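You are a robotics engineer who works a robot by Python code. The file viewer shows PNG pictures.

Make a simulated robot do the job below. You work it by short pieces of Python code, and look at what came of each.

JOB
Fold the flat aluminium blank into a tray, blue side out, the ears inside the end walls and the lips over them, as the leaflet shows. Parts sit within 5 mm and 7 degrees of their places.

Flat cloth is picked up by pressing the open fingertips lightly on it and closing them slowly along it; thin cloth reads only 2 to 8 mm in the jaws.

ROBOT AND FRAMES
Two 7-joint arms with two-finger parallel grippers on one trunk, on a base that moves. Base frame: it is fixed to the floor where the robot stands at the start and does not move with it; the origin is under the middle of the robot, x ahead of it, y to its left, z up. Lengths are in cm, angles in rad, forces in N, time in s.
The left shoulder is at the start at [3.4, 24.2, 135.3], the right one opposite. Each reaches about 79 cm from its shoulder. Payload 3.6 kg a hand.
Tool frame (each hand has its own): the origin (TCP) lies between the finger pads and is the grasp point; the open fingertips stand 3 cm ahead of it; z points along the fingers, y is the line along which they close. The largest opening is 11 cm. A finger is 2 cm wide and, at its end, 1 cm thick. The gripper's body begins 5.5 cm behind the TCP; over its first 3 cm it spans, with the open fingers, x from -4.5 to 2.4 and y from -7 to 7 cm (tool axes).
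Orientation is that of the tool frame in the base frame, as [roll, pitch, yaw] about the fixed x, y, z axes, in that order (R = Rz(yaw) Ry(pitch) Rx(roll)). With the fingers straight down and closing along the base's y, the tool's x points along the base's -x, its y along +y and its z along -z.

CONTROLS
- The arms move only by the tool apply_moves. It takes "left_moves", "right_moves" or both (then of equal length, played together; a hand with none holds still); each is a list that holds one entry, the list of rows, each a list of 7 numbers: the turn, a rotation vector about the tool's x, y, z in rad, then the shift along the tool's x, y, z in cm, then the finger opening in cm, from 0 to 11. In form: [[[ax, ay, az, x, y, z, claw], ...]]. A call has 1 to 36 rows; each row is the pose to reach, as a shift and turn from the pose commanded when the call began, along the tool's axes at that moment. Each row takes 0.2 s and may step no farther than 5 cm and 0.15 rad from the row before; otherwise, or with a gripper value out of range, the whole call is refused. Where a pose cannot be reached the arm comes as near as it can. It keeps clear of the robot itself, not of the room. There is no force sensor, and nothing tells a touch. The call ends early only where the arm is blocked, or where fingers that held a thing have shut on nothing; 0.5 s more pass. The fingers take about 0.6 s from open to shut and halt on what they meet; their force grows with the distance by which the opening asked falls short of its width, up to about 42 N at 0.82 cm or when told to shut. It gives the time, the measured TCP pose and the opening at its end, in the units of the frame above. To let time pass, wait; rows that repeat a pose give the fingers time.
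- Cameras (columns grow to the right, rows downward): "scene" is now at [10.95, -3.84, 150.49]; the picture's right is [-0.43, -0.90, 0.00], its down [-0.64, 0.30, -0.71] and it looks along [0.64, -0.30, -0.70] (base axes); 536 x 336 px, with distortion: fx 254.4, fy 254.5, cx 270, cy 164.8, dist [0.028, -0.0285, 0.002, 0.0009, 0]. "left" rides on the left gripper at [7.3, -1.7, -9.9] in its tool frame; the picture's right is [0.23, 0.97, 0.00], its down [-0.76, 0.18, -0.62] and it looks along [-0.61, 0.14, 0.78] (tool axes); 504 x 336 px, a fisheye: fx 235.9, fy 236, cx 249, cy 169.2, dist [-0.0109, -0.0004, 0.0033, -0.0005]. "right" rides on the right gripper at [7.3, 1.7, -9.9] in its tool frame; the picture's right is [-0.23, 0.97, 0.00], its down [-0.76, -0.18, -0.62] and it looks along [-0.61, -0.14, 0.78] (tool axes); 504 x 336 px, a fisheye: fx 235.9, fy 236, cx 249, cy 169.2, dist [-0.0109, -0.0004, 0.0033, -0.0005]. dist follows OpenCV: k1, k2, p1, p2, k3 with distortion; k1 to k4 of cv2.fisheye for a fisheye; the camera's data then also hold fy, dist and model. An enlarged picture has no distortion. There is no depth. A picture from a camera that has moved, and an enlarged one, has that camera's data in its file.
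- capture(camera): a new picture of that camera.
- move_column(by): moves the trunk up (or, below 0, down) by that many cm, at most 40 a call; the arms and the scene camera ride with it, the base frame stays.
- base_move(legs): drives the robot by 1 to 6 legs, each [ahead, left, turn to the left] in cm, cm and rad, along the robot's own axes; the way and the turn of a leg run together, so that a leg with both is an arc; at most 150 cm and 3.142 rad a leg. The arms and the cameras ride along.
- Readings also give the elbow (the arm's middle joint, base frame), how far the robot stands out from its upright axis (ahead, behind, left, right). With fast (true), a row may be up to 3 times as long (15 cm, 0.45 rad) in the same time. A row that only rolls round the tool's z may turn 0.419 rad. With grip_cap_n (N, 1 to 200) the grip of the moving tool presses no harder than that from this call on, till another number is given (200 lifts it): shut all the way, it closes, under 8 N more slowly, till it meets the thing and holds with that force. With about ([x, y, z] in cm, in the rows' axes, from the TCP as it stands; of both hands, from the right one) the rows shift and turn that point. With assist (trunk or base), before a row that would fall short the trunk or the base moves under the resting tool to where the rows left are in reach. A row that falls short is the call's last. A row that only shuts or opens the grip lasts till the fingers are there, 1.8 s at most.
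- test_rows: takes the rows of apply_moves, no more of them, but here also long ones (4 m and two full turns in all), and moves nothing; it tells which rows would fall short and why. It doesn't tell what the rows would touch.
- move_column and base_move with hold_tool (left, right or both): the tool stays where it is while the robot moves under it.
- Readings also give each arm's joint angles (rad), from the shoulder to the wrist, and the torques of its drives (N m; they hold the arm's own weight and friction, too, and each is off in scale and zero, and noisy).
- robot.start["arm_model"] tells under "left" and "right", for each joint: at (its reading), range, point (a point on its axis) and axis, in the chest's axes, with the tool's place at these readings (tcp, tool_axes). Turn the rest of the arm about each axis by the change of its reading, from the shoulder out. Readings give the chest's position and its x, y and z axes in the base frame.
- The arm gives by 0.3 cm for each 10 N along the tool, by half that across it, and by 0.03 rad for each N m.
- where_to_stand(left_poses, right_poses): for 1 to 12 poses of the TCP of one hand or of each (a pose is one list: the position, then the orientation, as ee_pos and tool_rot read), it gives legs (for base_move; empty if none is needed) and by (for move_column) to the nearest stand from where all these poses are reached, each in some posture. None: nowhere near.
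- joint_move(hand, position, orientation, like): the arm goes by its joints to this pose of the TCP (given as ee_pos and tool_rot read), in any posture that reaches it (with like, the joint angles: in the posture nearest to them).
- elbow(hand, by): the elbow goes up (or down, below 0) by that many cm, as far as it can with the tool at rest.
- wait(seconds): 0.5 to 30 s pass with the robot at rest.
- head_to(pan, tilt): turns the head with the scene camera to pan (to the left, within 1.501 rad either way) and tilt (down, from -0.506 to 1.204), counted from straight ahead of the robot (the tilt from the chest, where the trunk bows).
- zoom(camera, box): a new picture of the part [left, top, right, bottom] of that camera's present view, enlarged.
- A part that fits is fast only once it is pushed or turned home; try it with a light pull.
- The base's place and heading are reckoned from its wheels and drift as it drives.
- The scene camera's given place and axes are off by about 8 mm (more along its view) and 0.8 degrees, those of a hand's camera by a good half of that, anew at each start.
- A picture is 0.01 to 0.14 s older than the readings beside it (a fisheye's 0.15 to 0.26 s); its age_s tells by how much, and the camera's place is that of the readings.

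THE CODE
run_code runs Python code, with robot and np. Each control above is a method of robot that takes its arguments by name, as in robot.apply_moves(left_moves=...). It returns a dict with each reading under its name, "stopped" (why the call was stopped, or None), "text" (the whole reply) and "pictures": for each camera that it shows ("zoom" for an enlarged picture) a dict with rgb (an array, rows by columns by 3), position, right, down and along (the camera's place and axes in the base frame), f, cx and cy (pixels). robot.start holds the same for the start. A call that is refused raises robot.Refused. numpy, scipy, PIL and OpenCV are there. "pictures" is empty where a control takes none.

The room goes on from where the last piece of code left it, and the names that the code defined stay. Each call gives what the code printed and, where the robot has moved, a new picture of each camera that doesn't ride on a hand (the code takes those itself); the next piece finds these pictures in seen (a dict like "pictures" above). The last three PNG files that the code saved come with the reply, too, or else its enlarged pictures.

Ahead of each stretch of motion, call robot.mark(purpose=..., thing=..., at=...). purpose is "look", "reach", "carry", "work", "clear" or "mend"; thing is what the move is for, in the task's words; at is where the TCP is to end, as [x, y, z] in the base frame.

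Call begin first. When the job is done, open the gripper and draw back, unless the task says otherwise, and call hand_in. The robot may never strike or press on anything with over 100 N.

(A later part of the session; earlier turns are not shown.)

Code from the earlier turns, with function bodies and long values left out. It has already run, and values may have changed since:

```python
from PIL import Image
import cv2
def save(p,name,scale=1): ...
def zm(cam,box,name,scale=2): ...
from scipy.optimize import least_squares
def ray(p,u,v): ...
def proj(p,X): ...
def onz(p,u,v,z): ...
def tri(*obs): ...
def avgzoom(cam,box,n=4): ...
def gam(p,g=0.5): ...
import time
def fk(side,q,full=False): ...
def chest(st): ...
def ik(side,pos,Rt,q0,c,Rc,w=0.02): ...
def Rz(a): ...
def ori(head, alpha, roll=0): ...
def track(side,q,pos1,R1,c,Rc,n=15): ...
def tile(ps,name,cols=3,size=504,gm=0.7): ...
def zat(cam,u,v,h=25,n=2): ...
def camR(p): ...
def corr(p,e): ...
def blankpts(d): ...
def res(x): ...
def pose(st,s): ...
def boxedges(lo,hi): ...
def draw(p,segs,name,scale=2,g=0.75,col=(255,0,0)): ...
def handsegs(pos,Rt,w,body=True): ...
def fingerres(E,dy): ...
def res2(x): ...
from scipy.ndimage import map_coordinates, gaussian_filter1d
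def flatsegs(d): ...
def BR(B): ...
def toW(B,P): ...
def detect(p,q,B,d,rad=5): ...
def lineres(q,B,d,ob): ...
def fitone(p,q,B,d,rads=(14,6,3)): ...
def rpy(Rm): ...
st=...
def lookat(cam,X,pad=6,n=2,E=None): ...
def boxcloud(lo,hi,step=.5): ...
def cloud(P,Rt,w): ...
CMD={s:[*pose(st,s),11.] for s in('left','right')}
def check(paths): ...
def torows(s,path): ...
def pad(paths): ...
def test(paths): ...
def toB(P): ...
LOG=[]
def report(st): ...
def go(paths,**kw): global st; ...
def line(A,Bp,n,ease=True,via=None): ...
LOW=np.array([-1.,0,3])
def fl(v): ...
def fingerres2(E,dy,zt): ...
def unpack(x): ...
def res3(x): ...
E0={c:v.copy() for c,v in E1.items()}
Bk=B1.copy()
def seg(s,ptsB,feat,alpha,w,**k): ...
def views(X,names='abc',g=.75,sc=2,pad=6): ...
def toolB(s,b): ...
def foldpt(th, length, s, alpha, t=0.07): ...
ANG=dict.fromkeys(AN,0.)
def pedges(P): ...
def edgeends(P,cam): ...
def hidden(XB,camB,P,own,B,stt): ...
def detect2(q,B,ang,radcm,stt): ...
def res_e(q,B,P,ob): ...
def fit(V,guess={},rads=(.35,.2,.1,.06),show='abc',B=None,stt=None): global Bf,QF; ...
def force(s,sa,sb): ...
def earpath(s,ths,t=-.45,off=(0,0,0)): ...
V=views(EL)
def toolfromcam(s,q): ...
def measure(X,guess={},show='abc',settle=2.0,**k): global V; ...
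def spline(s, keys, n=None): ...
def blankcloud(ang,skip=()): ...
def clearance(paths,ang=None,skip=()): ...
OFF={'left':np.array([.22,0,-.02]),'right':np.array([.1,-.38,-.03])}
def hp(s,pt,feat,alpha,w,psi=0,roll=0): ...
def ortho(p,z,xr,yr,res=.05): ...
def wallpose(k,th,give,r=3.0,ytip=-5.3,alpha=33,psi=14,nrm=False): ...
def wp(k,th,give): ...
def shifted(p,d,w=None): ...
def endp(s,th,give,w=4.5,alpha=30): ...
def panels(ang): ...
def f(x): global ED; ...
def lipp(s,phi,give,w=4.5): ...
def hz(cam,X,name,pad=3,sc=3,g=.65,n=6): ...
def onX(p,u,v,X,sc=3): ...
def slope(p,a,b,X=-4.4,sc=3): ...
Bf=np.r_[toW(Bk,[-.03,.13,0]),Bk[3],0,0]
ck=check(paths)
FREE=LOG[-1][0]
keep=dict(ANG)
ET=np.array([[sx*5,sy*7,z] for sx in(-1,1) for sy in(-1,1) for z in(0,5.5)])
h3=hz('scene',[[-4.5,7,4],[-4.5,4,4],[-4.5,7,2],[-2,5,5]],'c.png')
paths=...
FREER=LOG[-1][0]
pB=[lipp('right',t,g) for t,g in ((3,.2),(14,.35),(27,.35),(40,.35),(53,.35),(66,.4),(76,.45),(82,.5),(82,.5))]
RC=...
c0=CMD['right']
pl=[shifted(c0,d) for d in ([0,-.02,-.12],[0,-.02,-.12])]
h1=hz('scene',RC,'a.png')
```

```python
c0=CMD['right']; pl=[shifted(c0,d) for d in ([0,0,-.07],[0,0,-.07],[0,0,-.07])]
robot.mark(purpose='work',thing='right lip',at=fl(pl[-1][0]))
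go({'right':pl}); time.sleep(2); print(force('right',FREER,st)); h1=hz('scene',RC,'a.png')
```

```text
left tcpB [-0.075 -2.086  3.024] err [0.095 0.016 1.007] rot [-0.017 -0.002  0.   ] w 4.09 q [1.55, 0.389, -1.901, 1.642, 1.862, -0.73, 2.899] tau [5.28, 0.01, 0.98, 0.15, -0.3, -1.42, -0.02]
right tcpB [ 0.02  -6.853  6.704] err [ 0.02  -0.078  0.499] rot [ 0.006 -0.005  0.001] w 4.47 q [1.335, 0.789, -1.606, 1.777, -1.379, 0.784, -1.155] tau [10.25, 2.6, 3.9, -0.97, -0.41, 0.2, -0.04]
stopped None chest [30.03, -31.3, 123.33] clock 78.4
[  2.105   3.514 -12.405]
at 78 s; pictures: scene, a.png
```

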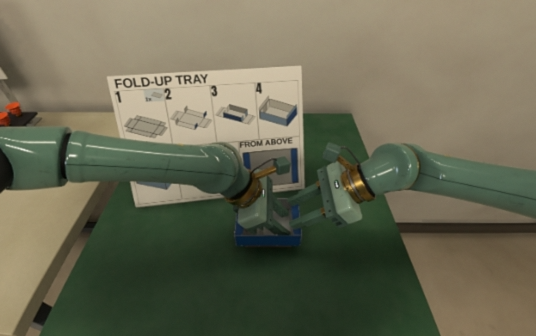

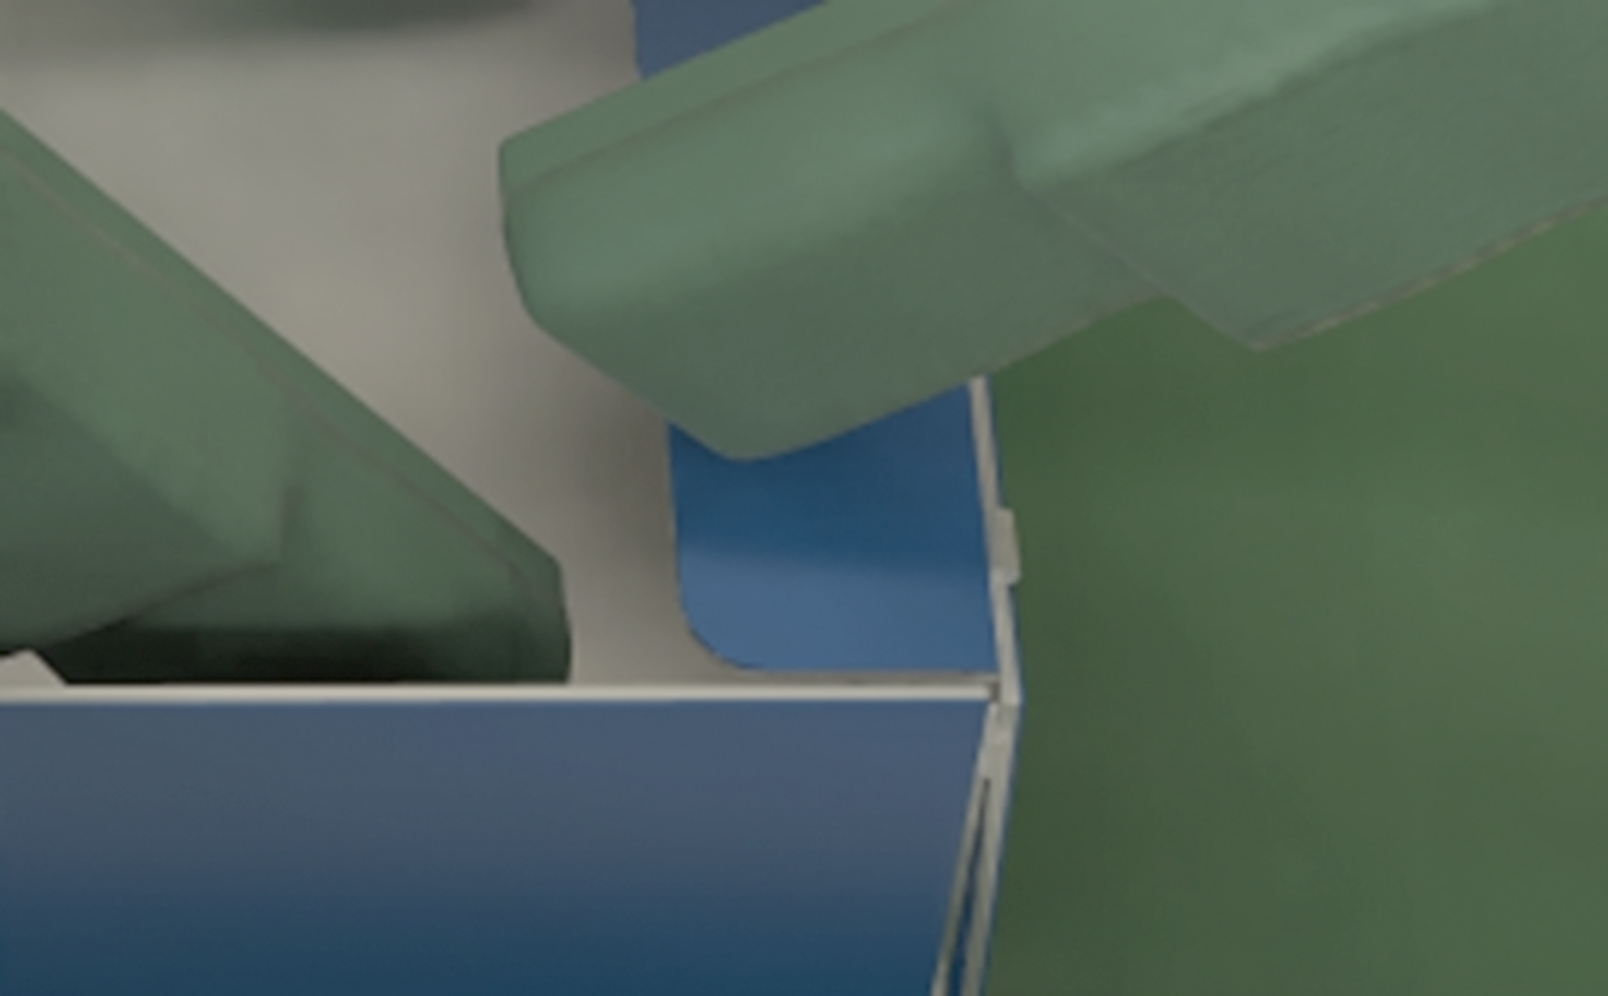

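```python
ANG.update(lR=88.5,lL=90.5,R=91.3)
paths={'right':spline('right',[(1,shifted(CMD['right'],[0,-.15,1.3])),(4,hp('right',[0,-8,6.8],LOW,38,6.5)),(11,hp('right',[0,-14,10],LOW,33,11))]),
'left':spline('left',[(1,CMD['left']),(3,hp('left',[0,-3.05,.5],LOW,56,4)),(6,hp('left',[0,1.0,5.6],LOW,49,4)),(7,hp('left',[0,3.8,7.2],LOW,45,4.5)),(11,hp('left',[0,14,10],LOW,33,11))])}
ck=check(paths); print(ck); clearance(paths); assert ck['hands']>1.5 and ck['left leaflet']>3
robot.mark(purpose='clear',thing='folded tray',at=fl(paths['left'][-1][0]))
go(paths); keep=dict(ANG)
ET=np.array([[sx*5,sy*7,z] for sx in(-1,1) for sy in(-1,1) for z in(0,4.2)])
measure(ET,rads=(.3,.2,.1,.06),show='')
for c,n in zip(V,'abc'): save(gam(V[c],.7),n+'.png',3 if c=='scene' else 2)
```

```text
{'hands': 2.98, 'right table': 7.92, 'right leaflet': 11.07, 'left table': 2.08, 'left leaflet': 6.42}
right to blank [0.6 1.4 2.1 3.  3.9 4.8 5.7 6.7 7.6 8.5 9.4]
left to blank [0.  0.  0.3 0.9 1.5 2.  3.2 4.1 5.6 7.5 9.5]
left tcpB [-0.148 16.085 12.474] err [ 0.022 -0.017 -0.019] rot [0.001 0.006 0.004] w 11.0 q [1.358, 1.052, -1.51, 1.827, 2.548, -0.958, 2.164] tau [9.57, 3.71, 11.03, 1.72, 0.46, 0.62, 0.0]
right tcpB [  0.02  -15.532  12.384] err [ 0.02   0.14  -0.139] rot [ 0.002 -0.003  0.001] w 11.0 q [1.33, 1.047, -1.478, 1.819, -1.119, 0.977, -1.503] tau [12.39, 4.3, 8.0, 0.11, 0.58, -0.05, -0.02]
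stopped None chest [30.31, -31.33, 123.21] clock 81.8
pose [-0.072  0.154  0.2  ] deg yaw,rx,ry [ 0.321 -0.018  0.176] res 0.51
N=89.3(0.1) F=89.9(0.1) NL=86.4(0.4) FL=85.6(0.4) NR=88.0(0.6) FR=87.1(0.4) L=91.2(0.1) R=91.4(0.1) lL=91.5(0.2) lR=89.2(0.2)
left upper tip [-0.03  12.94  11.601] lower tip [-0.048 14.022  9.919] cmd upper [-0.17  13.041 11.697]
right upper tip [ -0.117 -12.8    11.496] lower tip [ -0.119 -13.882   9.814] cmd upper [  0.    -12.611  11.727]
at 82 s; pictures: scene, a.png, b.png, c.png
```

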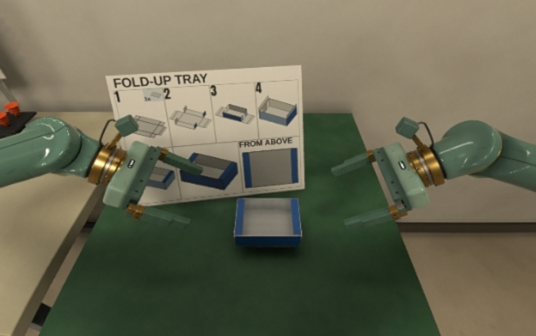

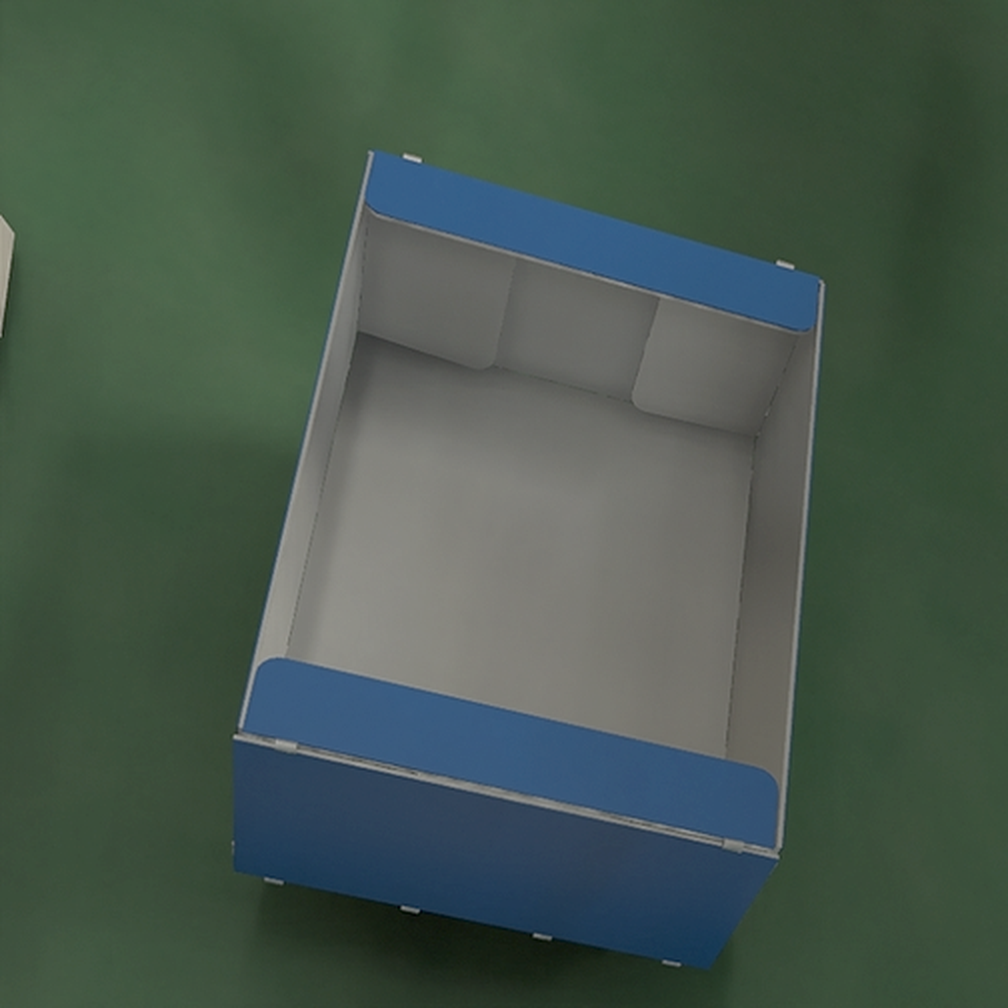

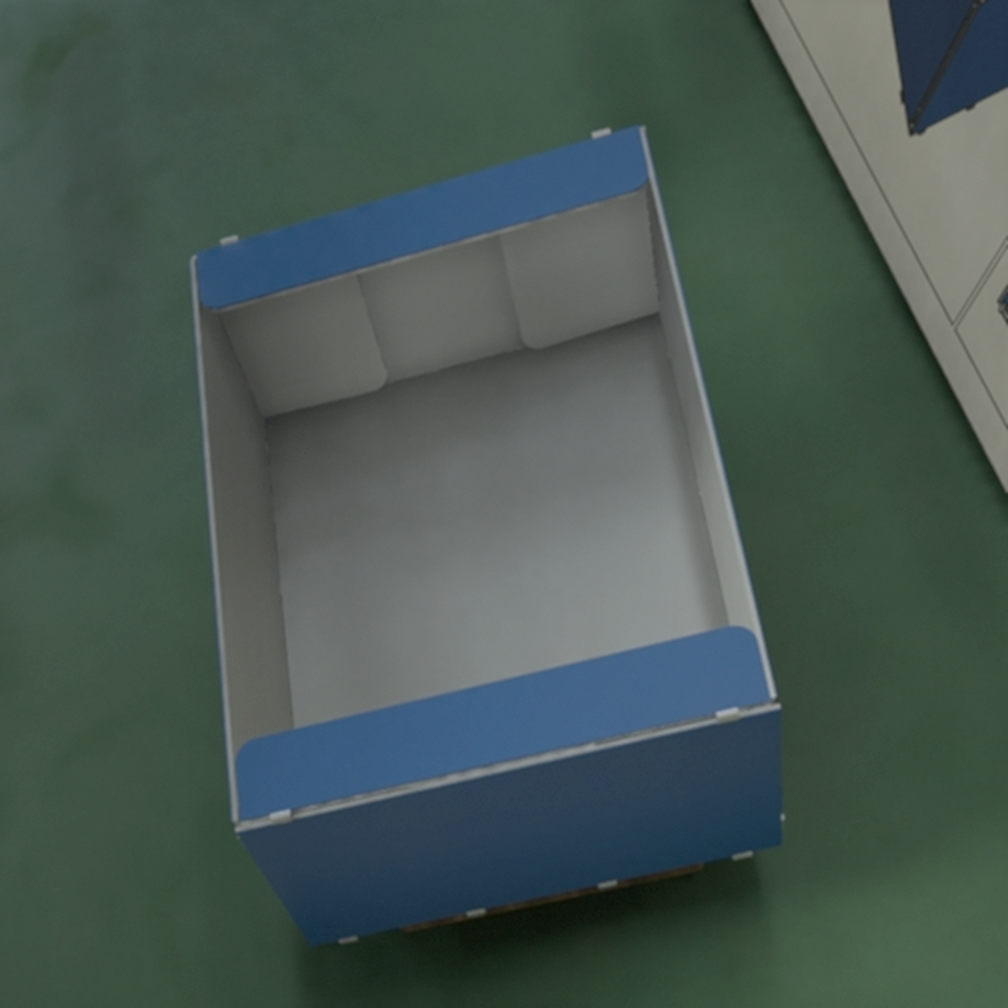

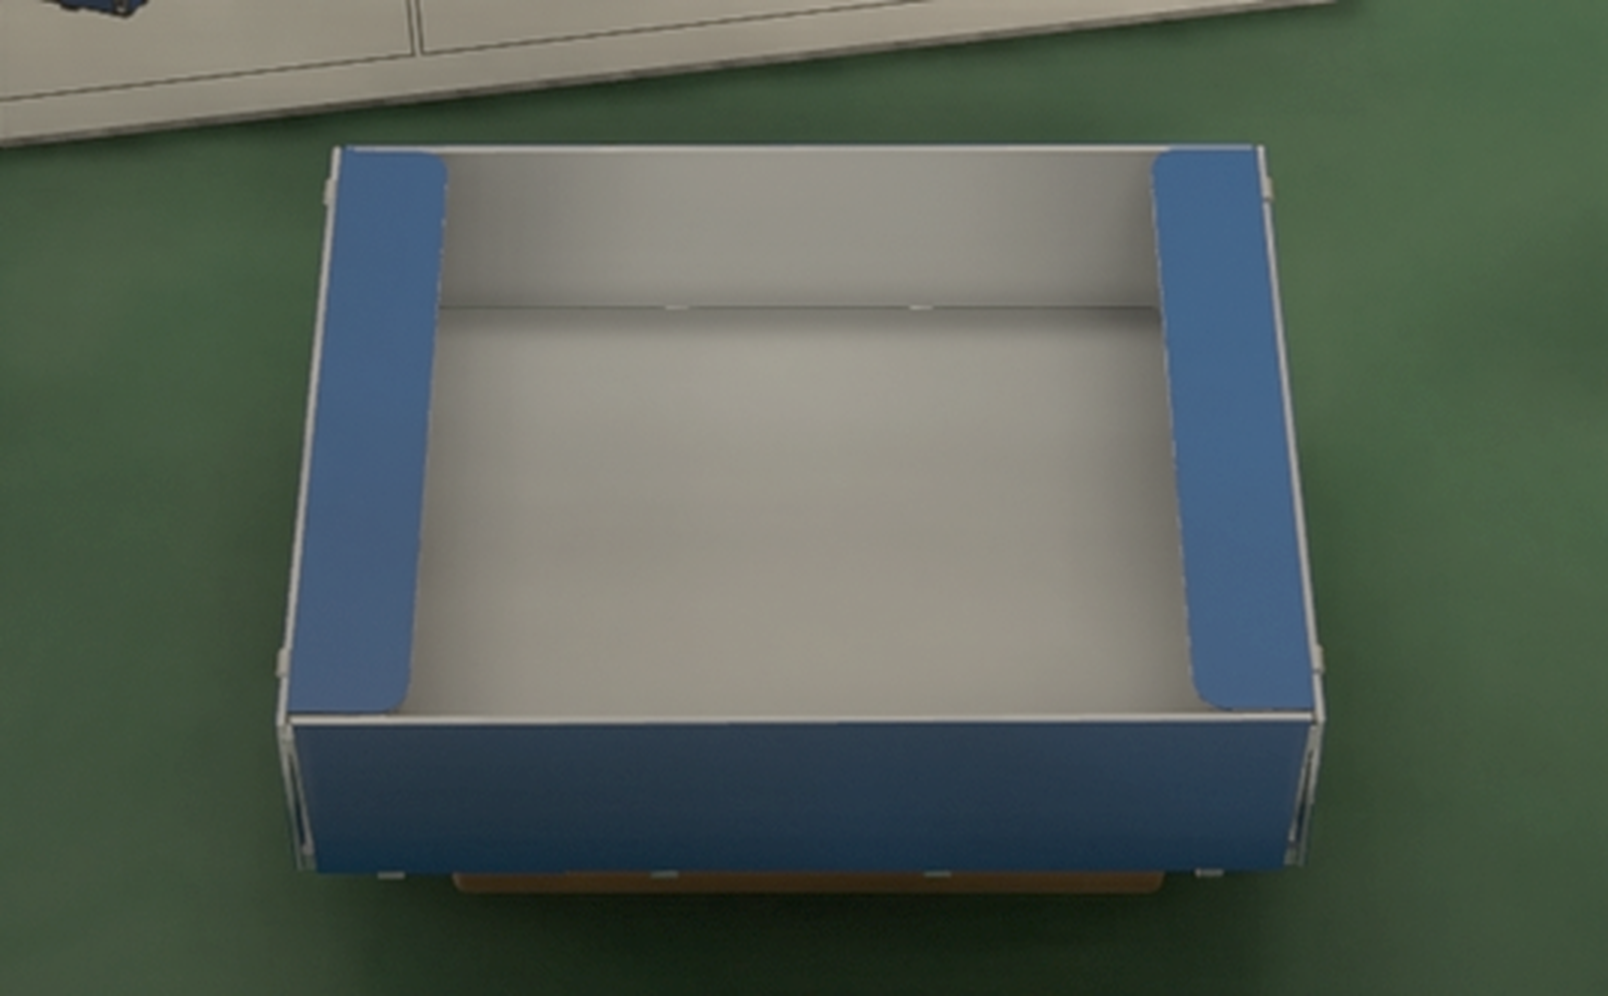

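```python
def az(p,a,b,z):
    A,Bb=[toB(onz(p,(u+.5)/2-.5,(v+.5)/2-.5,Bk[2]+z)) for u,v in (a,b)]; d=Bb-A; return round(float(np.degrees(np.arctan(d[1]/d[0]))),1),A.round(2),Bb.round(2)
print('FR',az(V['left'],(358,331),(478,369),.15)); print('NR',az(V['left'],(755,432),(645,412),.15)); print('ref',az(V['left'],(497,366),(632,401),0))
print('NL',az(V['right'],(266,418),(376,390),.15)); print('FL',az(V['right'],(658,312),(541,349),.15)); print('ref',az(V['right'],(388,383),(524,347),0))
h1=hz('scene',RC,'a.png',sc=2); h3=hz('scene',np.array(RC)*[1,-1,1],'b.png',sc=2)
```

```text
FR (-3.4, array([ 4.42, -5.99,  0.15]), array([ 1.84, -5.84,  0.15]))
NR (6.2, array([-4.28, -6.16,  0.15]), array([-1.82, -5.89,  0.15]))
ref (0.8, array([ 1.46, -6.22,  0.  ]), array([-1.52, -6.26,  0.  ]))
NL (-0.7, array([-4.42,  6.56,  0.15]), array([-1.9 ,  6.53,  0.15]))
FL (3.7, array([4.33, 6.62, 0.15]), array([1.77, 6.45, 0.15]))
ref (-0.0, array([-1.64,  6.81,  0.  ]), array([1.42, 6.81, 0.  ]))
at 82 s; pictures: a.png, b.png
```

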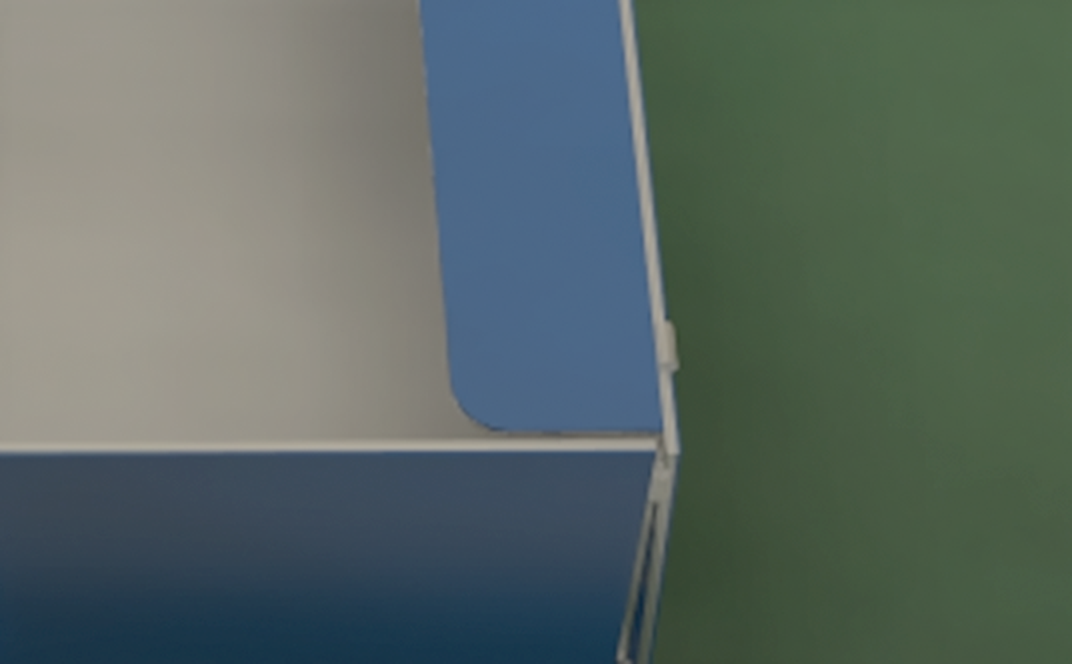

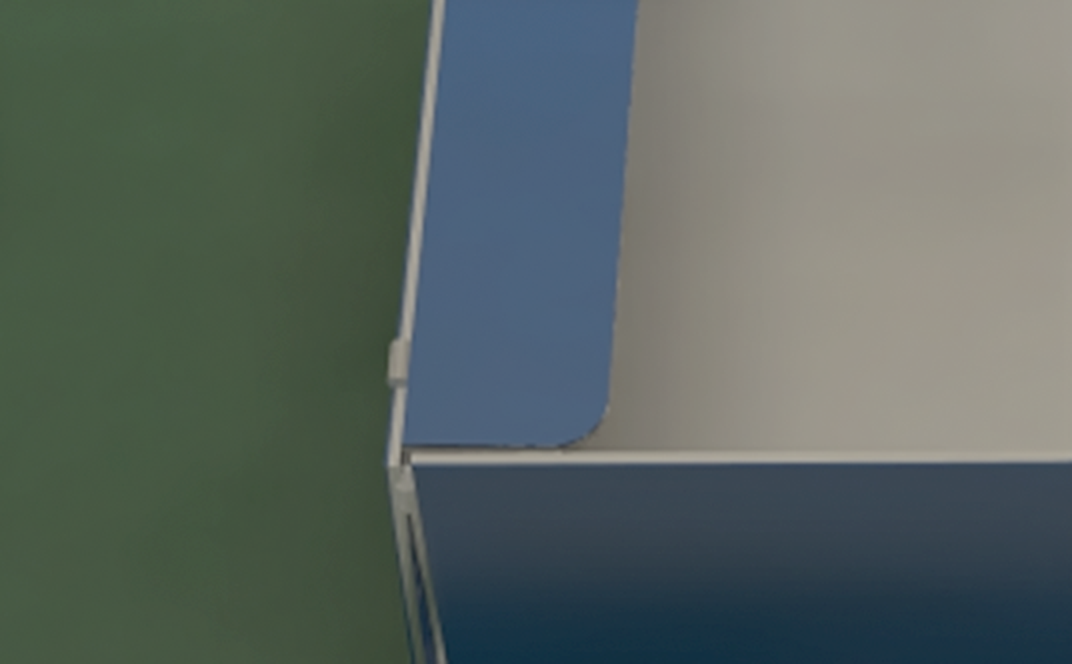

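```python
def stretch(p):
    g=p['rgb'].astype(float); lo,hi=np.percentile(g[150:350,60:440].mean(2),[1,97]); q=dict(p); q['rgb']=np.clip((g-lo+8)/(hi-lo+16)*255,0,255).astype(np.uint8); return q
ims=[]
for cam,sy in (('left',-1),('right',1)):
    row=[]
    for sx in (-1,1):
        p=corr(lookat(cam,toW(Bk,[[sx*4.8,sy*6.4,0],[-sx*1.0,sy*6.4,0]]),pad=2,n=10),E0[cam])
        xs=np.arange(-5,1,.0075) if sx<0 else np.arange(-1,5,.0075); ys=sy*np.arange(7.4,5.2,-.0075); G=np.stack(np.meshgrid(xs,ys),-1)
        uv=proj(p,toW(Bf[:4],np.c_[G.reshape(-1,2),np.zeros(G.size//2)])).reshape(G.shape).astype(np.float32)
        row.append(cv2.remap(stretch(p)['rgb'],uv[...,0],uv[...,1],cv2.INTER_CUBIC))
    ims.append(np.hstack(row))
IM=np.vstack(ims); Image.fromarray(IM).save('a.png')
for im,nm in zip(ims,'RL'):
    g=im.astype(float).mean(2); out=[]
    for a,b in ((100,400),(500,780),(820,1100),(1200,1500)):
        cs=np.arange(a,b,10); yy=[60+np.argmax(abs(gaussian_filter1d(g[:,c-5:c+5].mean(1),2.5,order=1))[60:240]) for c in cs]
        r=least_squares(lambda k:k[0]*(cs-a)+k[1]-yy,[0,np.median(yy)],loss='cauchy'); out.append(round(float(np.degrees(np.arctan(r.x[0]))),1))
    print(nm,'near ear, floor seam, floor seam, far ear',out)
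```

```text
R near ear, floor seam, floor seam, far ear [2.9, -1.8, -0.1, -4.4]
L near ear, floor seam, floor seam, far ear [2.1, -0.1, 0.2, -3.2]
at 82 s; pictures: a.png
```

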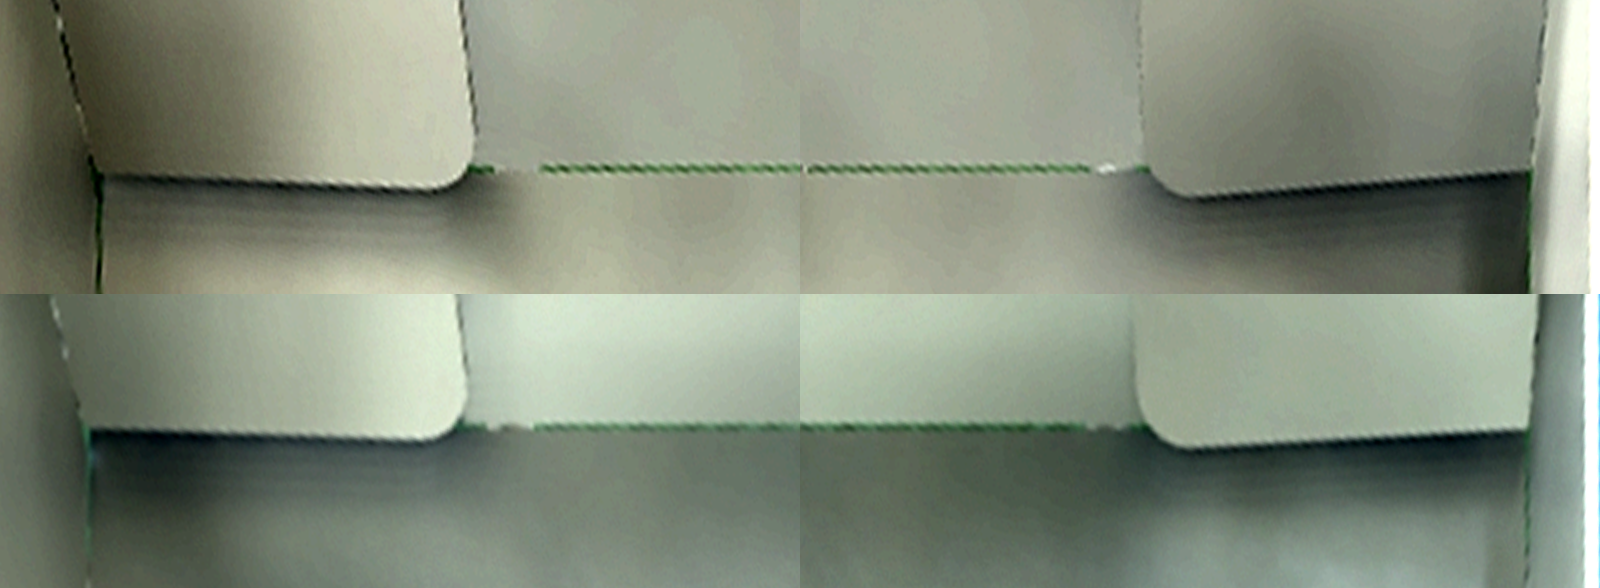

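Request:
hand_in()

```text
Handed in.
```

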